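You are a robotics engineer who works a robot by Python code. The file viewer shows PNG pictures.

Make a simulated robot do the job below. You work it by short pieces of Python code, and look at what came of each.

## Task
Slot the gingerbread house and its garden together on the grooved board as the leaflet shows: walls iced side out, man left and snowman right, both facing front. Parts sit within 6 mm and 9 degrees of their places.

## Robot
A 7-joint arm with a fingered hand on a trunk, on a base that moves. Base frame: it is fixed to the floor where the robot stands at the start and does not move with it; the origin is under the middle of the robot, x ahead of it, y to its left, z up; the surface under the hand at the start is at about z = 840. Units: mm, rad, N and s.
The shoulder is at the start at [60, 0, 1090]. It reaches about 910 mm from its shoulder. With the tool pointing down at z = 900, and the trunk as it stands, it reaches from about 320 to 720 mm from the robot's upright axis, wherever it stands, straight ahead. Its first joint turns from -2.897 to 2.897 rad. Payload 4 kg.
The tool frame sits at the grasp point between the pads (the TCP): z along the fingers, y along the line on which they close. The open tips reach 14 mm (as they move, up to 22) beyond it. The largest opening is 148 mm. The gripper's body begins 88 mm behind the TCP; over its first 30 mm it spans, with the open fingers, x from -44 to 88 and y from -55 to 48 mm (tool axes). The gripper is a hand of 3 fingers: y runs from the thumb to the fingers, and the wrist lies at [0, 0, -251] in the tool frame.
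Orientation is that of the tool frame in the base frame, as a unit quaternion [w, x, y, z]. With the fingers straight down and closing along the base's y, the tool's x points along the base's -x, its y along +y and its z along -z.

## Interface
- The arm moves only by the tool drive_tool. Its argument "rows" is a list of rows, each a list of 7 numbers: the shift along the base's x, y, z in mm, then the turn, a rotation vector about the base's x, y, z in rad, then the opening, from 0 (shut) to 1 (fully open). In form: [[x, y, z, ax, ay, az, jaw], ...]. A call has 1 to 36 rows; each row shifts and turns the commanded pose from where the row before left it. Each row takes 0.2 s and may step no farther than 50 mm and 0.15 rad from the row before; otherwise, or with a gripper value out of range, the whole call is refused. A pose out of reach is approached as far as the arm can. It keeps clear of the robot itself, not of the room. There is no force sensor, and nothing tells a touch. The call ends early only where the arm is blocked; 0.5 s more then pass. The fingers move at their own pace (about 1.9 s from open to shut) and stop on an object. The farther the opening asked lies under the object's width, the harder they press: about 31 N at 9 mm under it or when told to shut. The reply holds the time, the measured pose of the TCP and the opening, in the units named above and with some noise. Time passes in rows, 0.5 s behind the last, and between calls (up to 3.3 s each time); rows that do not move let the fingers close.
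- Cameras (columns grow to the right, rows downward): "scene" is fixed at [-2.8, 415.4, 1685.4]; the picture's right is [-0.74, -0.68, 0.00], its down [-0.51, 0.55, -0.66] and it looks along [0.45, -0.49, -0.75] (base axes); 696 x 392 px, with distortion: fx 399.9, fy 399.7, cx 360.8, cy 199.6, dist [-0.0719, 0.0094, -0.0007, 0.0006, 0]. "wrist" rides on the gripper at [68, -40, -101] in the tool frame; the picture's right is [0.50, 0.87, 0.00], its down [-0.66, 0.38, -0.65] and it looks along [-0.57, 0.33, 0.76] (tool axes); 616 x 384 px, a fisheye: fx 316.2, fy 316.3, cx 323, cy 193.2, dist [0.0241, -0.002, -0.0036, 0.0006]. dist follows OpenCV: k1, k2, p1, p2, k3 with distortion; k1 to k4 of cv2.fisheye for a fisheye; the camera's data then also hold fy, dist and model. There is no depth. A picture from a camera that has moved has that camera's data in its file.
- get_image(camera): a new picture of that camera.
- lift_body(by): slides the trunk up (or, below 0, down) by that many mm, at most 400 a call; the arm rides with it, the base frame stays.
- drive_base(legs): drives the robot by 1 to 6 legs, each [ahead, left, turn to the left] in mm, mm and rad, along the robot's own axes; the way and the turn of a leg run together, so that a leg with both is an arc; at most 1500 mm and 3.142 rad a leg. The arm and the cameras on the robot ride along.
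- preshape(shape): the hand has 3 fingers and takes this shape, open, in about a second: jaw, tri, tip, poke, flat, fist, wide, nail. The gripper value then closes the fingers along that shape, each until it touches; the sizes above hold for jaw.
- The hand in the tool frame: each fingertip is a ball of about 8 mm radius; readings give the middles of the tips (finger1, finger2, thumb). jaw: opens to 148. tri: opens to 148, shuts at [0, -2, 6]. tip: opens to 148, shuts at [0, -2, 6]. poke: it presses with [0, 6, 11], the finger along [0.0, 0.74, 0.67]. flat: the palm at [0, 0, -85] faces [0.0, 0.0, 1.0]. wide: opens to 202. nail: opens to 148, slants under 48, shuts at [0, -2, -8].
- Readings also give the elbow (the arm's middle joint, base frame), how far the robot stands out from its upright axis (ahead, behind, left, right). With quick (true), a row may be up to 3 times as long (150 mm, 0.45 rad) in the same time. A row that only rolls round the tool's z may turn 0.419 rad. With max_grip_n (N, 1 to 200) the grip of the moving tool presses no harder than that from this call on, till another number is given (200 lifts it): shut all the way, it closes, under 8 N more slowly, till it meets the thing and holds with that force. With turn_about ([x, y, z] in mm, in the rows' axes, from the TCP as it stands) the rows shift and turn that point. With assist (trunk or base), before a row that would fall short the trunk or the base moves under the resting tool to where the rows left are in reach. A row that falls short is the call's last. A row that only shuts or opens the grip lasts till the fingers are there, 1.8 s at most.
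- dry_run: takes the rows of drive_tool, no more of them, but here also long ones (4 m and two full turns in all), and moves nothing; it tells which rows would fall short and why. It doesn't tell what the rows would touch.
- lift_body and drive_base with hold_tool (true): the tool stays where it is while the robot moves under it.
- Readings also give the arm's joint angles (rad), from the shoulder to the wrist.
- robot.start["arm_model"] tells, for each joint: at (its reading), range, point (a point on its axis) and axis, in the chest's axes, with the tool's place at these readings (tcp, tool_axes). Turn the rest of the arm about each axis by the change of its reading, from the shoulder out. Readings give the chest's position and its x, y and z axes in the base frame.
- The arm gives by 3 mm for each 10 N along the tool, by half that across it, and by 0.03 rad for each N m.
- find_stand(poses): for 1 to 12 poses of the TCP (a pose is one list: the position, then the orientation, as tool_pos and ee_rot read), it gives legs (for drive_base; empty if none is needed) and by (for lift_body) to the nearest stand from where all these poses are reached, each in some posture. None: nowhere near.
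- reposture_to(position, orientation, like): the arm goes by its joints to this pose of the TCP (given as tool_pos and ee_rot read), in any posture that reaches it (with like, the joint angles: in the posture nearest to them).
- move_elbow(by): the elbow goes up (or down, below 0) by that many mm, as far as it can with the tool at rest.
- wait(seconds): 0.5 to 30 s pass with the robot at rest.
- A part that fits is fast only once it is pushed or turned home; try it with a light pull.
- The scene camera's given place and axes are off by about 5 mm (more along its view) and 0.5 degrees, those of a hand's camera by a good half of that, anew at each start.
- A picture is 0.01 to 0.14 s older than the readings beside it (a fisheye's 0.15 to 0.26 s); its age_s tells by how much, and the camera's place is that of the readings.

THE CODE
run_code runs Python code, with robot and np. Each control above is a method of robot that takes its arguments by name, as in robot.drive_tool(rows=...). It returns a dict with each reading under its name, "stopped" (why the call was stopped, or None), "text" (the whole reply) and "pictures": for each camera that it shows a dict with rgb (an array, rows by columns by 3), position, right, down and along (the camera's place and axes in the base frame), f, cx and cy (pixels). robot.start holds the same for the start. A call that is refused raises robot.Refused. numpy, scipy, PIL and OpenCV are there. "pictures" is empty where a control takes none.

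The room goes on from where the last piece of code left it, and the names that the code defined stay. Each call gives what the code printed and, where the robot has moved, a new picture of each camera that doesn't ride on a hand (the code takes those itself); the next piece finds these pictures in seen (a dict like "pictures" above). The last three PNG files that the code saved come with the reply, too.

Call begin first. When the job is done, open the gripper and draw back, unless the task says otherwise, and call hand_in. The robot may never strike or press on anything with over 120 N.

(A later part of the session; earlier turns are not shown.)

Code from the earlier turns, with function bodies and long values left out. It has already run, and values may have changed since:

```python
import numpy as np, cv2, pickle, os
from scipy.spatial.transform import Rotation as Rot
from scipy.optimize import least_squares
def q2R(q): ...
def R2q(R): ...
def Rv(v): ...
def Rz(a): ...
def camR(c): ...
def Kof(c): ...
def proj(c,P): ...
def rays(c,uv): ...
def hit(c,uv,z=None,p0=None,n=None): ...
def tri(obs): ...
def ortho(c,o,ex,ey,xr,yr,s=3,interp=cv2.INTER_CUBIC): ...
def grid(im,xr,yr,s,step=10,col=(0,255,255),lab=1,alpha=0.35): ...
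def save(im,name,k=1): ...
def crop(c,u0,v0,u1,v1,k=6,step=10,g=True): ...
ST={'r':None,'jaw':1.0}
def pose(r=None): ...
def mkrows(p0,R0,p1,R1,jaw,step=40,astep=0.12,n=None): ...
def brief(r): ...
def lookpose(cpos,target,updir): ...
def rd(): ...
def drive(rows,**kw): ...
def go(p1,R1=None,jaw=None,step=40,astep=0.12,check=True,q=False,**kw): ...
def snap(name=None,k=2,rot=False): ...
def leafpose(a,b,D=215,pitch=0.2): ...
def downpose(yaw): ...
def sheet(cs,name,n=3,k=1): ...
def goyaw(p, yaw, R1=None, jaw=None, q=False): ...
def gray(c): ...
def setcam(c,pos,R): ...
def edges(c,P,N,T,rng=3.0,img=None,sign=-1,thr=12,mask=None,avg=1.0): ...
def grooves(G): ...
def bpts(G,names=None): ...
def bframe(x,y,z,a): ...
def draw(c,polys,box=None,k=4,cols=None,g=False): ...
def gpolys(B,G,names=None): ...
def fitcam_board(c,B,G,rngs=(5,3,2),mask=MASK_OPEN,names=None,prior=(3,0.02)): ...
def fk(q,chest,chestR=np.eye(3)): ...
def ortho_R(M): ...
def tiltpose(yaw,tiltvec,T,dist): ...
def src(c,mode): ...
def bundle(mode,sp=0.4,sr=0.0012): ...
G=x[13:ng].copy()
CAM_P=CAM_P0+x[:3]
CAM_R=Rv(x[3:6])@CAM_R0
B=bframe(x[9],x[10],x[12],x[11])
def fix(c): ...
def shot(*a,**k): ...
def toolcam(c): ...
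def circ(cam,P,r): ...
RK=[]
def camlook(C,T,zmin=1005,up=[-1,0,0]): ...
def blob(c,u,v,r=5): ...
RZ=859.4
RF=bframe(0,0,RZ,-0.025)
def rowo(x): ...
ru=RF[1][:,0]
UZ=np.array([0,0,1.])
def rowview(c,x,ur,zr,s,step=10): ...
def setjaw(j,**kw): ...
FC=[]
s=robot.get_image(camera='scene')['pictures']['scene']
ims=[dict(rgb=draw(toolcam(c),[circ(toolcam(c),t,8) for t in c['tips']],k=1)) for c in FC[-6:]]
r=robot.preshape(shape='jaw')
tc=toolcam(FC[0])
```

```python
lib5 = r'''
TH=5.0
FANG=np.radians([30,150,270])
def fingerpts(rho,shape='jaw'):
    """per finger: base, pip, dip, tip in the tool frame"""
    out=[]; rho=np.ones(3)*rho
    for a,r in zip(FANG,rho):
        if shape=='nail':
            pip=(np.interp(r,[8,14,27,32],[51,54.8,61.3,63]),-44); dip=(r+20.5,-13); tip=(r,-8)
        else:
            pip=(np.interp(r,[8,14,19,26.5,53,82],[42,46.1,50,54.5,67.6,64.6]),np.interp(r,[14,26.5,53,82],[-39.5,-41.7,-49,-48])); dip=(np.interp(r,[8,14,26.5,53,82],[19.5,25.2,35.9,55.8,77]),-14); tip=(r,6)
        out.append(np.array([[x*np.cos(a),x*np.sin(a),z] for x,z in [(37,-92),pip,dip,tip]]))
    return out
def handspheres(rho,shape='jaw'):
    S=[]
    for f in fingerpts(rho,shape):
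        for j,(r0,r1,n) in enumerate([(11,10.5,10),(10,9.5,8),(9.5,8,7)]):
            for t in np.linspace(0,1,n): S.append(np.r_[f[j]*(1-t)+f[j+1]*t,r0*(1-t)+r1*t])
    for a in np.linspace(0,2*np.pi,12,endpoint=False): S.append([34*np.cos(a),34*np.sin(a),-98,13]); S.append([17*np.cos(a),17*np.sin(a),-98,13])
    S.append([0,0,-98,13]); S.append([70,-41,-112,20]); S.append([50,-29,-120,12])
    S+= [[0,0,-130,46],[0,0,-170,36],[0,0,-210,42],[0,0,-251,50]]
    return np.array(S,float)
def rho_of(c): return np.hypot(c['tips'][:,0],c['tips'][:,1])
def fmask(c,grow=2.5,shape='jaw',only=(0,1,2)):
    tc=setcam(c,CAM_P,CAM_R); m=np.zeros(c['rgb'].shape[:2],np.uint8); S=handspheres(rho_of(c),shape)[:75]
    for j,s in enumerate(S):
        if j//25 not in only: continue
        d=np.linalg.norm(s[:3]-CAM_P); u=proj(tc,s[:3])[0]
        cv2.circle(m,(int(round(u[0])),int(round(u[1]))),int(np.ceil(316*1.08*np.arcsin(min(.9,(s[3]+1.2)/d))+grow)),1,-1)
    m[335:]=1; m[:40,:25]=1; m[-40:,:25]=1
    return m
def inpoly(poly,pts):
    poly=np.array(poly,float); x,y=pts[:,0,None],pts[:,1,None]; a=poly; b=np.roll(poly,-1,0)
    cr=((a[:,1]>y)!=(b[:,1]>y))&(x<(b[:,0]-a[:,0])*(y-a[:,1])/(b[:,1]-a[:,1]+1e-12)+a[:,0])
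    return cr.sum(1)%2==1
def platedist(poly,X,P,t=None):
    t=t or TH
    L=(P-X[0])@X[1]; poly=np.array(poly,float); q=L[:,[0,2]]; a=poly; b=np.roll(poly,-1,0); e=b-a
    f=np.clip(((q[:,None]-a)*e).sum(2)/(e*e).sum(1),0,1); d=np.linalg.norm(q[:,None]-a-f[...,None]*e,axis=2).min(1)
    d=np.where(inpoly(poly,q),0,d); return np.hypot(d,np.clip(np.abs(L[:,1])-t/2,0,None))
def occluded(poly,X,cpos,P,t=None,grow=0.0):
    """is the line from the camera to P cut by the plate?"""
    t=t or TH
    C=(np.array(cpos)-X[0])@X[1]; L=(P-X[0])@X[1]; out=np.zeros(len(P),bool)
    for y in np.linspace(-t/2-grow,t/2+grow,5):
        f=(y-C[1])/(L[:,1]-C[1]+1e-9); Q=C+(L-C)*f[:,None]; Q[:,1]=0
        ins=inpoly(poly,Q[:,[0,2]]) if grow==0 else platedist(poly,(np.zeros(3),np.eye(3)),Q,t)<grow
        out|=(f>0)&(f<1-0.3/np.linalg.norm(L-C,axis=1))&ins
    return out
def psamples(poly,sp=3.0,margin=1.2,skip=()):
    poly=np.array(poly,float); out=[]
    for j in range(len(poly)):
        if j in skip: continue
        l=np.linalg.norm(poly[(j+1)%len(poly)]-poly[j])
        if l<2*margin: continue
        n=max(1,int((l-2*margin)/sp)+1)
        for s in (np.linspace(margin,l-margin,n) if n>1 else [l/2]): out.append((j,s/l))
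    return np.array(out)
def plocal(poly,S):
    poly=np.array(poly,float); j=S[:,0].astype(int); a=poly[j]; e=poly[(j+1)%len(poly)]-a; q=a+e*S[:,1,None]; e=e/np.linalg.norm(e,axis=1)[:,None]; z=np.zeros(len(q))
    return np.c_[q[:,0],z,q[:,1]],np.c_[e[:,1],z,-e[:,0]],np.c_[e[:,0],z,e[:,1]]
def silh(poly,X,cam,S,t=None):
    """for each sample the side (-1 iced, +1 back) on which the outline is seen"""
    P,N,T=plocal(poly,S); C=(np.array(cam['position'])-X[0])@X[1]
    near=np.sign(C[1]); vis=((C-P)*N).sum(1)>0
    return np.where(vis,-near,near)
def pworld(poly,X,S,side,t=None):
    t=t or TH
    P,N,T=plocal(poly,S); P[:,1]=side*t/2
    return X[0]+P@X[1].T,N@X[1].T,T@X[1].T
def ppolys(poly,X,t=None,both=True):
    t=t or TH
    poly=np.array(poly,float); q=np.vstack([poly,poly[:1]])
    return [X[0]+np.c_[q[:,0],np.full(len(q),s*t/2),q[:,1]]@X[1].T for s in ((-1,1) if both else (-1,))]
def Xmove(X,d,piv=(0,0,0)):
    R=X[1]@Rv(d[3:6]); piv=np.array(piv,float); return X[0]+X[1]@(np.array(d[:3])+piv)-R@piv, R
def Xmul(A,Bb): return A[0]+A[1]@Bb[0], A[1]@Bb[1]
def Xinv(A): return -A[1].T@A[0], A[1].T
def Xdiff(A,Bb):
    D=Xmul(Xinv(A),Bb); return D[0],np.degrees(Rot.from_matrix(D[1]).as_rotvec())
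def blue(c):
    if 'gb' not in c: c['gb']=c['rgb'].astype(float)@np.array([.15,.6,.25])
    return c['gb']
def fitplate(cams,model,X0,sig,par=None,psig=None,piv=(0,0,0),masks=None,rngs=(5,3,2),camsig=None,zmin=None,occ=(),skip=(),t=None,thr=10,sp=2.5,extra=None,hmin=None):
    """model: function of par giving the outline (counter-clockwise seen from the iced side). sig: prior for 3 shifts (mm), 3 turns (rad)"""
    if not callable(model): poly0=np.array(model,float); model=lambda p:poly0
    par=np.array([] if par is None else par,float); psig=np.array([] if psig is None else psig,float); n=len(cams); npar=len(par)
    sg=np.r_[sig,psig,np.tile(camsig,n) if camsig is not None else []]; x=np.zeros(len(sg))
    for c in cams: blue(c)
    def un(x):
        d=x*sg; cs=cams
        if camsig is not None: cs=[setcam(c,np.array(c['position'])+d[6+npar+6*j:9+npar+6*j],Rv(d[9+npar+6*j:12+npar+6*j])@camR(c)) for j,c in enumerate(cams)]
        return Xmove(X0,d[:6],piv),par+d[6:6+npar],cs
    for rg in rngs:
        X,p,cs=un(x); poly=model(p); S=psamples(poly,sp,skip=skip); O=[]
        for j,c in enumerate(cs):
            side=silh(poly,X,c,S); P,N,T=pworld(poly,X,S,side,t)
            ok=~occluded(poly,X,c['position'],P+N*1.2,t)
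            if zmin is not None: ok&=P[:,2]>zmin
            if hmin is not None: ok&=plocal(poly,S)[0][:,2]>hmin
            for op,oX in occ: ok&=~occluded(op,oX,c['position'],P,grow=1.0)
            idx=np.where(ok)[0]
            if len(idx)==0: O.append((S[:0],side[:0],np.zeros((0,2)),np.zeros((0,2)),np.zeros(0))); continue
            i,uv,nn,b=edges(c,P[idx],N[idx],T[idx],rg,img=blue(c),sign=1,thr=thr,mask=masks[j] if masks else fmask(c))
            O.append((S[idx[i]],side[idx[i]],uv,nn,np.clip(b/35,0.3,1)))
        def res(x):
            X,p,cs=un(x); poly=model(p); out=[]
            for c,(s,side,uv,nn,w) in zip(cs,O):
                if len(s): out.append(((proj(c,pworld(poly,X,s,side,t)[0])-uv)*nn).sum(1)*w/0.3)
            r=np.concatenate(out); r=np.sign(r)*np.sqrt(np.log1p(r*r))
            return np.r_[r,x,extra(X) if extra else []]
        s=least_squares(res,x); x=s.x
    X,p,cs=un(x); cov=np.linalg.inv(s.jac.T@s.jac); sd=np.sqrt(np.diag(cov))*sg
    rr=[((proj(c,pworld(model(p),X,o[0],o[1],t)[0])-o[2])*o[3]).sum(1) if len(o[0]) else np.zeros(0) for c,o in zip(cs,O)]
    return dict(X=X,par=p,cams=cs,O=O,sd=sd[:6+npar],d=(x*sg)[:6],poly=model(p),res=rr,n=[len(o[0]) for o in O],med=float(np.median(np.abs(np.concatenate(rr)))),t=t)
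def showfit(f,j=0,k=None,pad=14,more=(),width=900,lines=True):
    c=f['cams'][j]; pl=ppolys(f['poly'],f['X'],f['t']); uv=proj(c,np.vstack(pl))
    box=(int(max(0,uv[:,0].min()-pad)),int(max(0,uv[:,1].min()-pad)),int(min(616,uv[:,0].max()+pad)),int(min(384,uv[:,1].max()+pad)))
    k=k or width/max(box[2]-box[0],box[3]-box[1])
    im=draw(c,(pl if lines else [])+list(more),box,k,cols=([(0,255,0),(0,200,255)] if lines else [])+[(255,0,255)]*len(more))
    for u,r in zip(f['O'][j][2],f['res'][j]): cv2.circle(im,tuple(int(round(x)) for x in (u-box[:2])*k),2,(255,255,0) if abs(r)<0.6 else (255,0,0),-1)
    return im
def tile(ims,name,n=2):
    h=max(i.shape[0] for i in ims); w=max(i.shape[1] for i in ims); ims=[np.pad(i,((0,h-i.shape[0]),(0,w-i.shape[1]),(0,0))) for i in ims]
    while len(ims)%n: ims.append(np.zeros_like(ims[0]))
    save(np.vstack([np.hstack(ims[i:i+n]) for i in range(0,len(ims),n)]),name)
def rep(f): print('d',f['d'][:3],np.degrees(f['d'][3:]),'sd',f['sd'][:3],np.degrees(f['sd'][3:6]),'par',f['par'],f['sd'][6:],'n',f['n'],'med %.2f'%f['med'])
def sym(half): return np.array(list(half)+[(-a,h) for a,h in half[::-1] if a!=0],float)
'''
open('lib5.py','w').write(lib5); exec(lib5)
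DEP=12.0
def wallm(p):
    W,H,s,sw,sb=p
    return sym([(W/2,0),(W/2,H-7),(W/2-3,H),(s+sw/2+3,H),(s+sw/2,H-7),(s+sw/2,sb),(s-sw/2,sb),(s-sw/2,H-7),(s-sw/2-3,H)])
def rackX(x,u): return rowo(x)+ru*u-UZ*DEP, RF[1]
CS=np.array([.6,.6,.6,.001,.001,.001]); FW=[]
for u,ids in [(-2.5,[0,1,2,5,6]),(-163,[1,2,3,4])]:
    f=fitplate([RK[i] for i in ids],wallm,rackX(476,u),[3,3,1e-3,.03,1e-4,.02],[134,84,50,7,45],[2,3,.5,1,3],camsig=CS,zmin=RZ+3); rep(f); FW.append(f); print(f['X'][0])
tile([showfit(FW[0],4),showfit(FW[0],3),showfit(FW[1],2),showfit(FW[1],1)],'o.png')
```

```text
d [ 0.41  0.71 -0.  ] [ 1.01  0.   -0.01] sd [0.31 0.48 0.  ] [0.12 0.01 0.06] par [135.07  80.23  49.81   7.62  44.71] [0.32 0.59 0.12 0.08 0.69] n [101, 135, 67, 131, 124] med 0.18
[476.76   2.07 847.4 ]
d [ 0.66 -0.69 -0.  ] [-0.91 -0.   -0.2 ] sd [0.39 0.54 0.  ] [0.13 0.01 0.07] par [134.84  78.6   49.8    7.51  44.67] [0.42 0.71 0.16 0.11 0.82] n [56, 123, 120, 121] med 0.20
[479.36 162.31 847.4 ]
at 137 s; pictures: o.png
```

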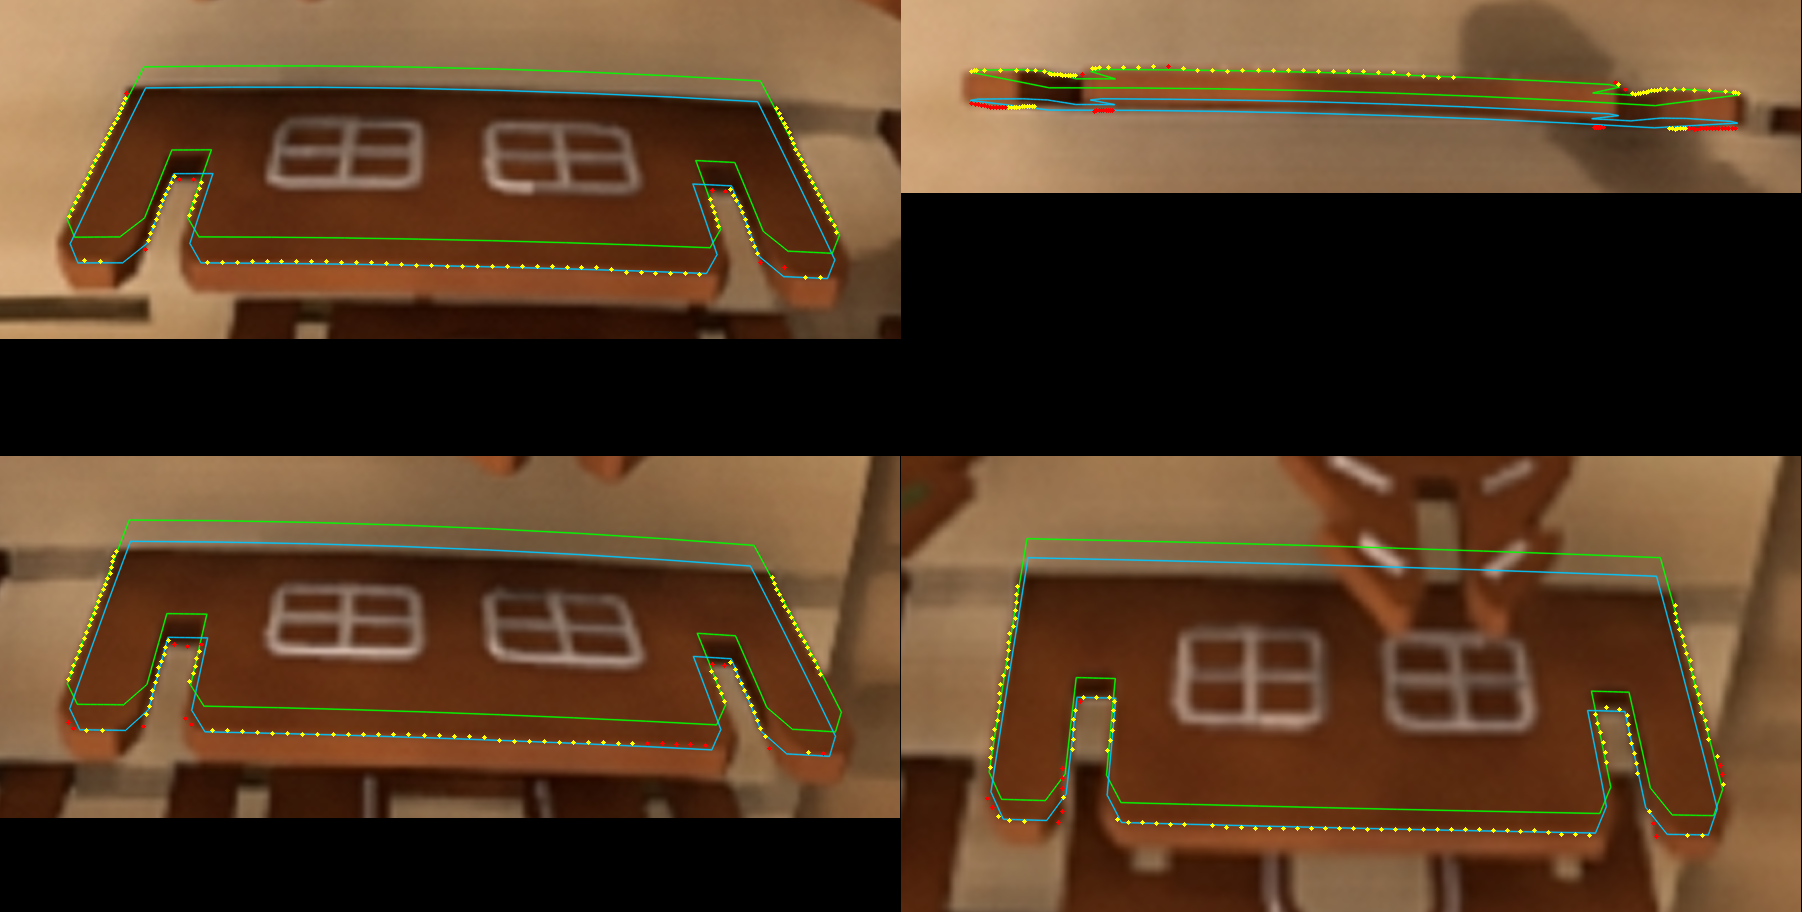

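```python
lib6 = r'''
def blue(c):
    if 'gb2' not in c: c['gb2']=c['rgb'].astype(float)@np.array([-.3,.45,.6])*1.3
    return c['gb2']
def red(c):
    if 'gr' not in c: c['gr']=c['rgb'].astype(float)@np.array([.7,.3,0])
    return c['gr']
def fitplate(cams,model,X0,sig,par=None,psig=None,piv=(0,0,0),masks=None,rngs=(5,3,2),camsig=None,zmin=None,occ=(),skip=(),t=None,tsig=1e-4,thr=10,sp=2.5,extra=None,hmin=None,crease=False,img=None,sel=None):
    if not callable(model): poly0=np.array(model,float); model=lambda p:poly0
    img=img or blue
    par=np.r_[[] if par is None else par,t or TH]; psig=np.r_[[] if psig is None else psig,tsig]; n=len(cams); npar=len(par)
    sg=np.r_[sig,psig,np.tile(camsig,n) if camsig is not None else []]; x=np.zeros(len(sg))
    for c in cams: img(c); red(c)
    masks=masks or [fmask(c) for c in cams]
    def un(x):
        d=x*sg; cs=cams
        if camsig is not None: cs=[setcam(c,np.array(c['position'])+d[6+npar+6*j:9+npar+6*j],Rv(d[9+npar+6*j:12+npar+6*j])@camR(c)) for j,c in enumerate(cams)]
        p=par+d[6:6+npar]
        return Xmove(X0,d[:6],piv),p[:-1],p[-1],cs
    for rg in rngs:
        X,p,t,cs=un(x); poly=model(p); S0=psamples(poly,sp,skip=skip); O=[]
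        if sel: S0=S0[sel(plocal(poly,S0)[0])]
        for j,c in enumerate(cs):
            oo=[]
            for cr in ([0,1] if crease else [0]):
                S=S0; side=silh(poly,X,c,S); P,N,T=pworld(poly,X,S,side,t)
                if cr:
                    near=np.sign(((np.array(c['position'])-X[0])@X[1])[1]); P2=pworld(poly,X,S,-side,t)[0]
                    ok=(side!=near)&(N[:,2]>0.6)&(np.linalg.norm(proj(c,P2)-proj(c,P),axis=1)>3)&(abs(((np.array(c['position'])-X[0])@X[1])[1])>30); side=-side; P=P2
                else: ok=~occluded(poly,X,c['position'],P+N*1.2,t)
                if zmin is not None: ok&=P[:,2]>zmin
                if hmin is not None: ok&=plocal(poly,S)[0][:,2]>hmin
                for op,oX in occ: ok&=~occluded(op,oX,c['position'],P,grow=1.0)
                idx=np.where(ok)[0]
                if len(idx)==0: continue
                i,uv,nn,b=edges(c,P[idx],N[idx],T[idx],min(rg,2.5) if cr else rg,img=red(c) if cr else img(c),sign=1,thr=thr,mask=masks[j])
                oo.append((S[idx[i]],side[idx[i]],uv,nn,np.clip(b/35,0.3,1)))
            O.append(tuple(np.concatenate([o[k] for o in oo]) for k in range(5)) if oo else (S0[:0],np.zeros(0),np.zeros((0,2)),np.zeros((0,2)),np.zeros(0)))
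        def res(x):
            X,p,t,cs=un(x); poly=model(p); out=[]
            for c,(s,side,uv,nn,w) in zip(cs,O):
                if len(s): out.append(((proj(c,pworld(poly,X,s,side,t)[0])-uv)*nn).sum(1)*w/0.3)
            r=np.concatenate(out); r=np.sign(r)*np.sqrt(np.log1p(r*r))
            return np.r_[r,x,extra(X) if extra else []]
        s=least_squares(res,x,max_nfev=40); x=s.x
    X,p,t,cs=un(x); cov=np.linalg.inv(s.jac.T@s.jac); sd=np.sqrt(np.diag(cov))*sg
    rr=[((proj(c,pworld(model(p),X,o[0],o[1],t)[0])-o[2])*o[3]).sum(1) if len(o[0]) else np.zeros(0) for c,o in zip(cs,O)]
    return dict(X=X,par=p,cams=cs,O=O,sd=sd[:6+npar],d=(x*sg)[:6],poly=model(p),res=rr,n=[len(o[0]) for o in O],med=float(np.median(np.abs(np.concatenate(rr)))),t=t)
def rep(f): print('d',f['d'][:3],np.degrees(f['d'][3:]),'sd',f['sd'][:3],np.degrees(f['sd'][3:6]),'par',f['par'],f['sd'][6:],'t %.2f'%f['t'],'n',f['n'],'med %.2f'%f['med'])
'''
open('lib6.py','w').write(lib6); exec(lib6)
FW=[]
for u,ids in [(-2.5,[0,1,2,5,6]),(-163,[1,2,3,4])]:
    f=fitplate([RK[i] for i in ids],wallm,rackX(476.5,u),[3,3,1e-3,.03,1e-4,.02],[135,85,50,7.5,47],[2,3,.5,1,3],camsig=CS,zmin=RZ+3,t=5.7,tsig=1,crease=True,rngs=(3,2,2)); rep(f); FW.append(f); print(f['X'][0])
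tile([showfit(FW[0],4),showfit(FW[0],3),showfit(FW[1],2),showfit(FW[1],1)],'o.png')
```

```text
d [ 0.41 -0.38 -0.  ] [ 0.18  0.   -0.1 ] sd [0.31 0.48 0.  ] [0.11 0.01 0.05] par [134.73  85.93  49.94   7.99  44.44] [0.32 0.58 0.12 0.08 0.7  0.07] t 5.85 n [108, 154, 73, 157, 178] med 0.14
[476.17   2.1  847.4 ]
d [ 0.68 -0.28 -0.  ] [ 0.02 -0.   -0.14] sd [0.4  0.54 0.  ] [0.15 0.01 0.06] par [134.83  85.63  49.95   8.02  44.18] [0.42 0.71 0.15 0.11 0.83 0.17] t 5.95 n [66, 163, 149, 87] med 0.15
[480.28 162.28 847.4 ]
at 137 s; pictures: o.png
```

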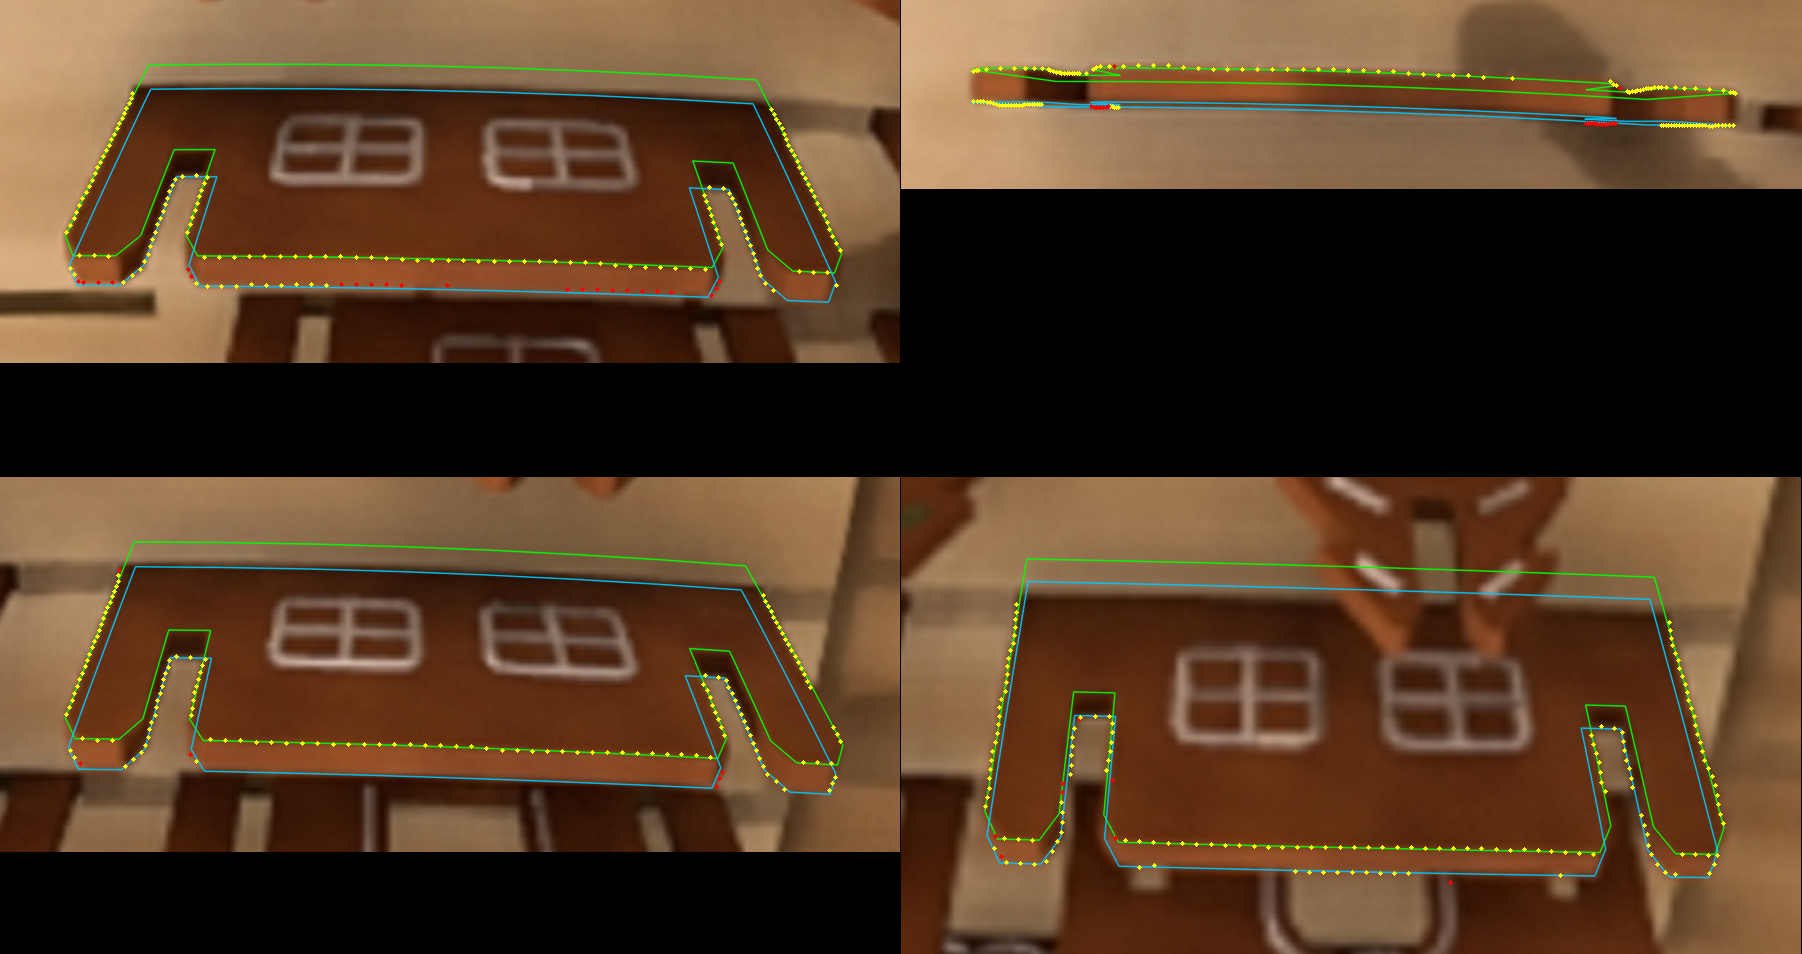

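```python
TH=6.0
lib7 = r'''
def rel(d=(0,0,0),a=(0,0,0),step=10,astep=0.1,jaw=None,**kw):
    d=np.array(d,float); a=np.array(a,float); n=int(max(1,np.ceil(np.linalg.norm(d)/step),np.ceil(np.linalg.norm(a)/astep)))
    return drive([[float(x) for x in list(d/n)+list(a/n)]+[float(ST['jaw'] if jaw is None else jaw)]]*n,**kw)
def settle(p,R,n=2,tol=0.5):
    """close the loop on the averaged readings"""
    for i in range(n):
        c=shot(); d=np.array(p)-c['hp']; a=Rot.from_matrix(R@c['hR'].T).as_rotvec()
        if np.linalg.norm(d)<tol and np.linalg.norm(a)<0.003: return c
        rel(d,a)
    return shot()
GOFF=-(16+TH)/1.5/4
def grasp_for(X,a,h,flip=False,tilt=0.0):
    """tool pose whose tips pinch the plate at (a,h); thumb on the iced side unless flip; tilt turns the tool about the plate's normal"""
    Rt=np.array([[-1,0,0],[0,1,0],[0,0,-1.]])
    if flip: Rt=Rz(np.pi)@Rt
    R=X[1]@Rv([0,tilt,0])@Rt
    return X[0]+X[1]@np.array([a,0,h])-R@np.array([0,GOFF,6]),R
def clearance(p,R,rho,obst,shape='jaw',floor=None):
    S=handspheres(rho,shape); P=p+S[:,:3]@R.T; out={}
    for k,(poly,X) in obst.items(): out[k]=round(float((platedist(poly,X,P)-S[:,3]).min()),1)
    if floor is not None: out['floor']=round(float((P[:,2]-S[:,3]).min()-floor),1)
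    return dict(sorted(out.items(),key=lambda kv:kv[1])[:5])
'''
open('lib7.py','w').write(lib7); exec(lib7)
WALL=wallm([135,85.8,50,7.9,44.3])
X=FW[0]['X']; pg,Rg=grasp_for(X,0,85.8-13); print(pg,Rg)
setjaw(0.22)
goyaw([430,-150,1060],-np.pi/2)
goyaw(pg+[0,0,90],-np.pi/2,Rg)
go(pg+[0,0,35],Rg,step=20)
c=settle(pg+[0,0,35],Rg); print(c['hp']-pg)
f=fitplate([c],WALL,X,[1,1,1,.01,.003,.005],zmin=RZ+3,crease=True,rngs=(3,2)); rep(f)
save(draw(c,ppolys(WALL,X),k=2.5),'w.png')
```

```text
[479.58   2.01 926.21] [[ 0.03  1.    0.  ]
 [ 1.   -0.03 -0.  ]
 [ 0.    0.   -1.  ]]
t=141 pos [ 429.8 -151.  1063. ] w 32.4 q [-0.05  0.09 -0.09  1.93  0.01  1.12 -0.04] 
t=143 pos [ 481.     0.9 1017.3] w 32.4 q [-0.29  0.34  0.04  1.75 -0.02  1.06  0.37] 
t=144 pos [478.7   1.1 960. ] w 32.4 q [-0.29  0.41  0.04  1.83 -0.02  0.89  0.37] 
[-0.67  0.2  34.98]
d [-0.77 -0.34 -1.16] [-0.27  0.22  0.04] sd [0.17 0.23 0.3 ] [0.18 0.13 0.06] par [] [0.] t 6.00 n [115] med 0.30
at 147 s; pictures: scene, w.png
```

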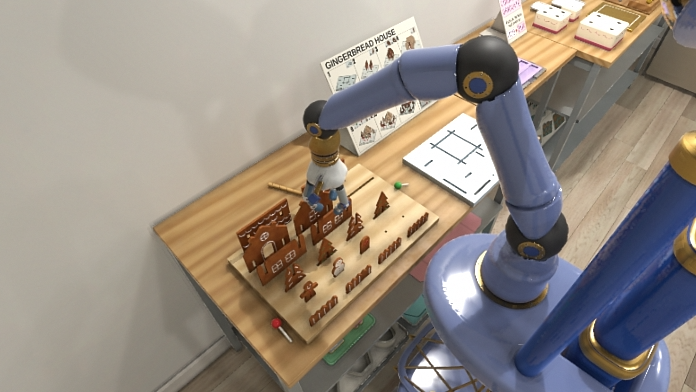

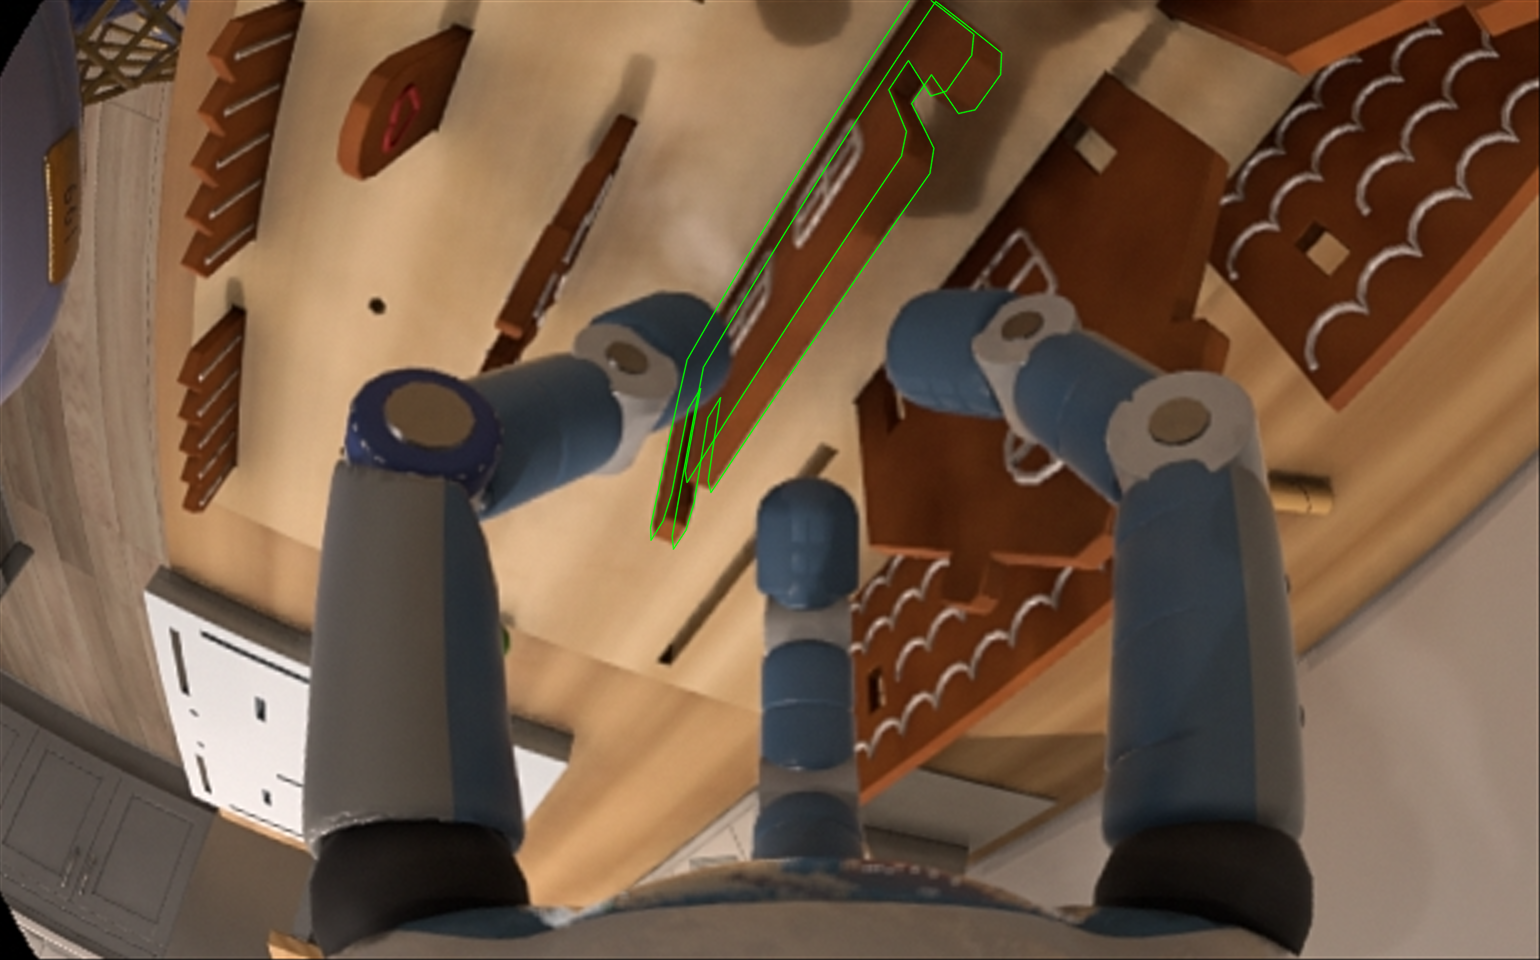

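```python
pg,Rg=grasp_for(X,-6,85.8-13)
go(pg+[0,0,25],Rg,step=10,q=True)
rel([0,0,-25],step=6)
c=shot(); print(c['hp']-pg)
f=fitplate([c],WALL,X,[1,1,1,.01,.003,.005],zmin=RZ+3,crease=True,rngs=(3,2)); rep(f)
Xh=Xmul(Xinv((c['hp'],c['hR'])),f['X']); print('in hand',Xh[0],Xh[0]+Xh[1]@[0,0,72.8])
err=(Xh[0]+Xh[1]@[0,0,72.8])[1]-GOFF; print(err)
if abs(err)>0.3: rel(c['hR'][:,1]*err)
c1=shot()
r=setjaw(0,max_grip_n=10); rel(); c2=shot(); print(c2['grip'],c2['tips'],c2['hp']-c1['hp'])
f=fitplate([c2],WALL,X,[1,1,1,.02,.003,.01],zmin=RZ+3,crease=True,rngs=(3,2)); rep(f)
save(draw(c2,ppolys(WALL,f['X']),k=2.5),'w.png')
```

```text
[ 1.19 -1.25 -0.91]
d [ 0.25  0.17 -1.68] [-0.35  0.17 -0.01] sd [0.17 0.15 0.24] [0.11 0.12 0.06] par [] [0.] t 6.00 n [106] med 0.20
in hand [-4.9  -4.82 79.57] [-5.23 -4.3   6.77]
-0.6311840279450904
7.3 [[  5.4   5.2   4.2]
 [ -6.4   4.8   3.7]
 [ -0.3 -11.    6.4]] [-0.08 -0.05 -0.11]
d [ 1.24  0.9  -1.57] [-0.84  0.22 -0.32] sd [0.31 0.29 0.32] [0.2  0.15 0.08] par [] [0.] t 6.00 n [70] med 0.22
at 154 s; pictures: scene, w.png
```

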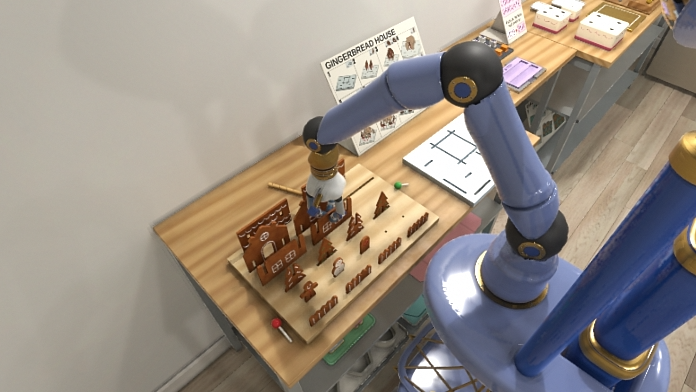

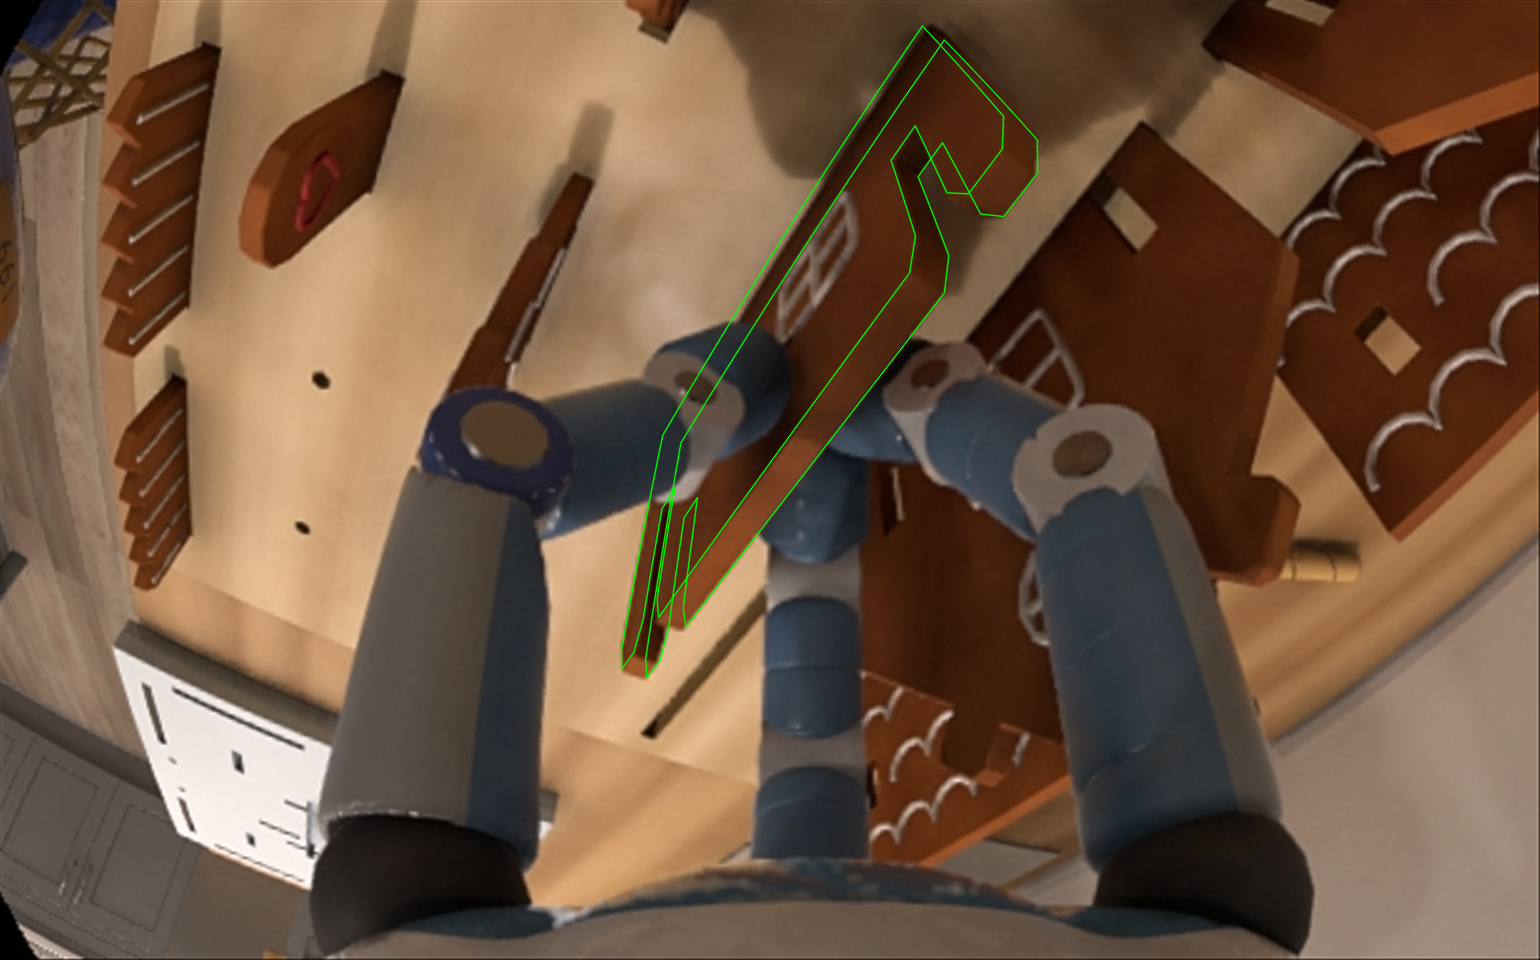

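```python
Xh0=Xmul(Xinv((c2['hp'],c2['hR'])),f['X'])
rel([0,0,20],step=4); c3=shot()
rel([0,0,110],step=20); c4=shot(); print(c4['grip'],c4['tips'])
ims=[draw(toolcam(c),ppolys(WALL,Xh0),(200,0,460,290),3.4) for c in (c3,c4)]
tile(ims,'o.png')
```

```text
6.9 [[  5.4   5.2   4.2]
 [ -6.4   4.8   3.7]
 [ -0.3 -11.    6.4]]
at 158 s; pictures: scene, o.png
```

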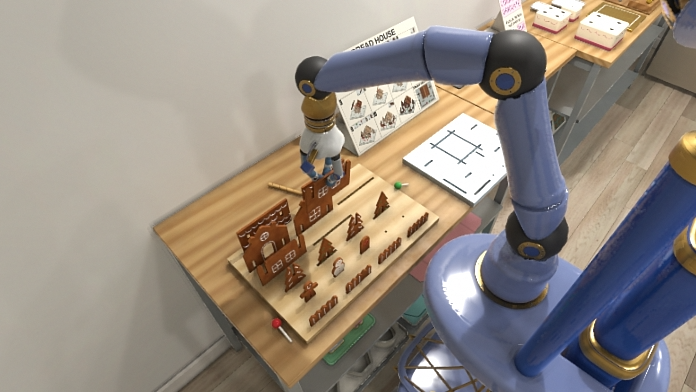

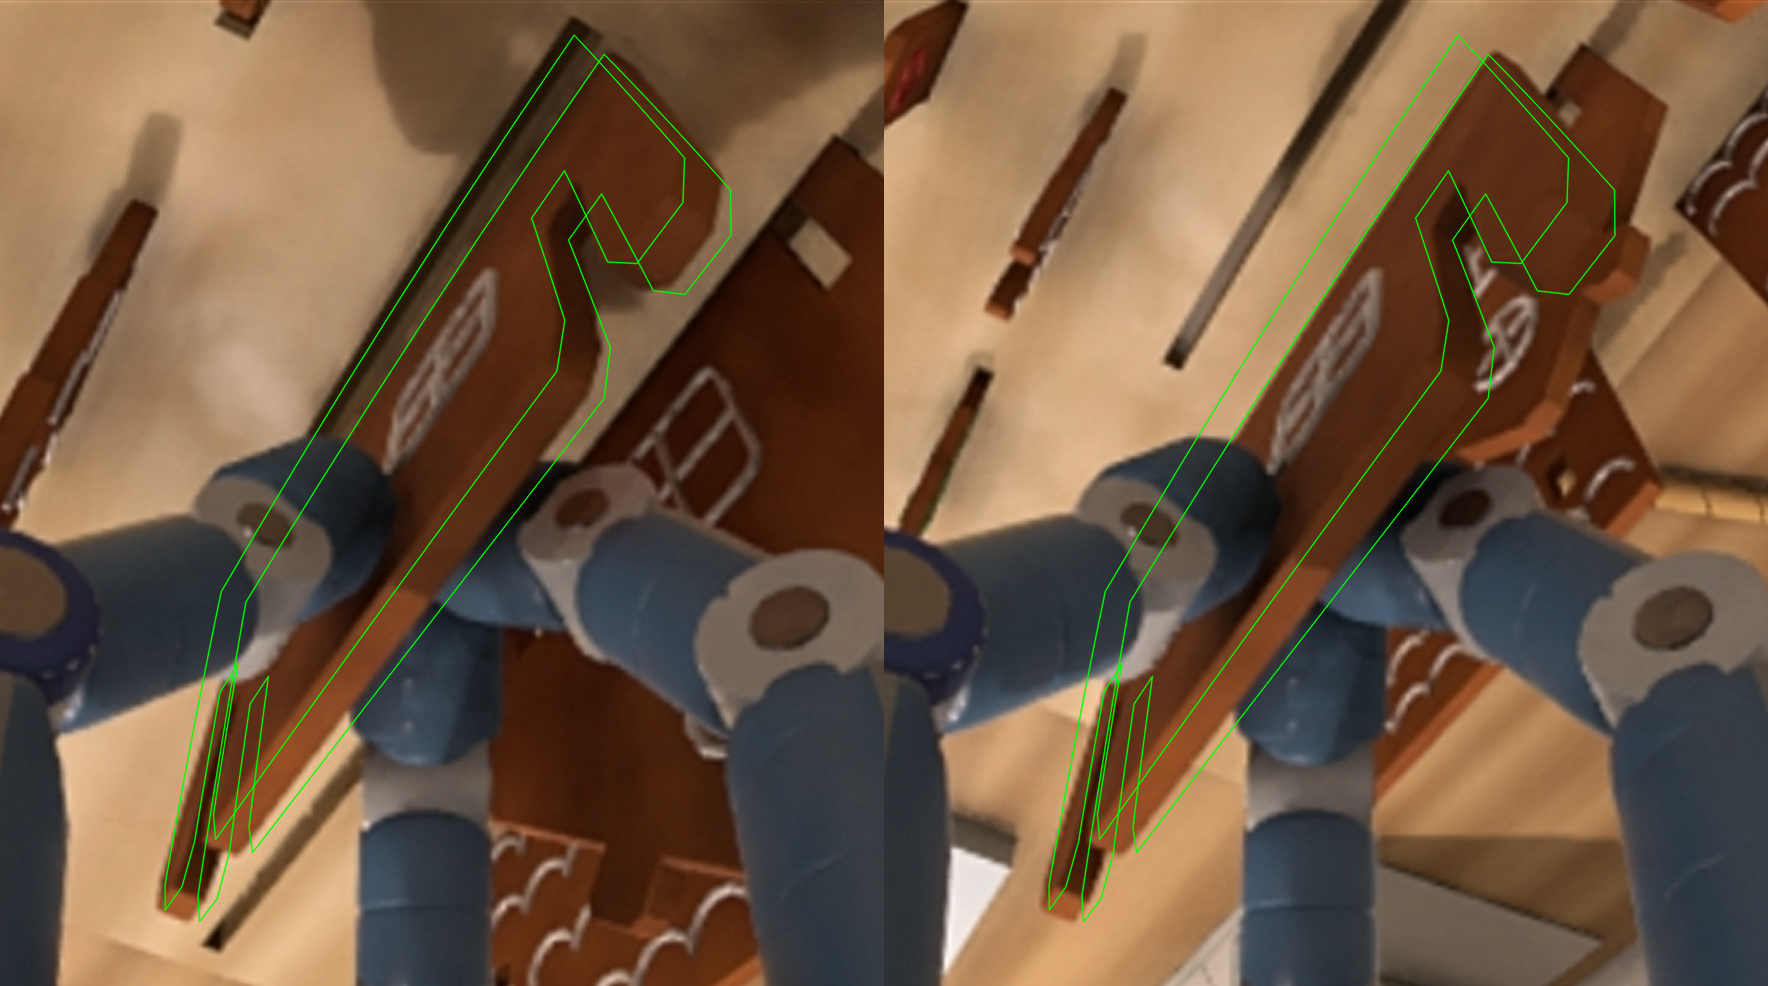

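```python
def wallm2(p):
    W,b,sw,sb=p; s=50; H=85.8
    return sym([(W/2,b),(W/2,H-7),(W/2-3,H),(s+sw/2+3,H),(s+sw/2,H-7),(s+sw/2,sb),(s-sw/2,sb),(s-sw/2,H-7),(s-sw/2-3,H)])
goyaw([420,-380,1050],-0.8)
goyaw([420,-550,985],0.0)
c=shot(); tc=toolcam(c)
X1=Xmove(Xh0,[0,0,0,np.radians(5),0,0],piv=(0,0,72.8))
f=fitplate([tc],wallm2,X1,[1,1,1,.05,.02,.02],[135,0,7.9,44.3],[.3,3,.2,.7],piv=(0,0,72.8),rngs=(4,3,2),masks=[fmask(c,only=(2,))],tsig=.2); rep(f)
print(f['X'])
tile([showfit(f,width=1100),showfit(f,width=1100,lines=False)],'o.png'); save(c['rgb'],'w.png',2)
```

```text
t=160 pos [ 418.7 -378.8 1048.4] w 6.7 q [ 0.43  0.28 -0.19  1.73  0.05  1.15 -1.4 ] 
t=162 pos [ 420.5 -551.2  988.3] w 6.7 q [ 0.81  0.67 -0.07  1.3   0.04  1.18 -2.45] 
d [-0.25 -0.71  1.61] [0.28 0.91 0.48] sd [0.11 0.1  0.4 ] [0.17 0.12 0.04] par [135.42   0.72   8.    44.34] [0.21 1.56 0.13 0.55 0.1 ] t 5.71 n [134] med 0.08
(array([-4.62,  2.36, 77.37]), array([[-1.  , -0.  , -0.02],
       [ 0.  ,  1.  , -0.08],
       [ 0.02, -0.08, -1.  ]]))
at 163 s; pictures: scene, o.png, w.png
```

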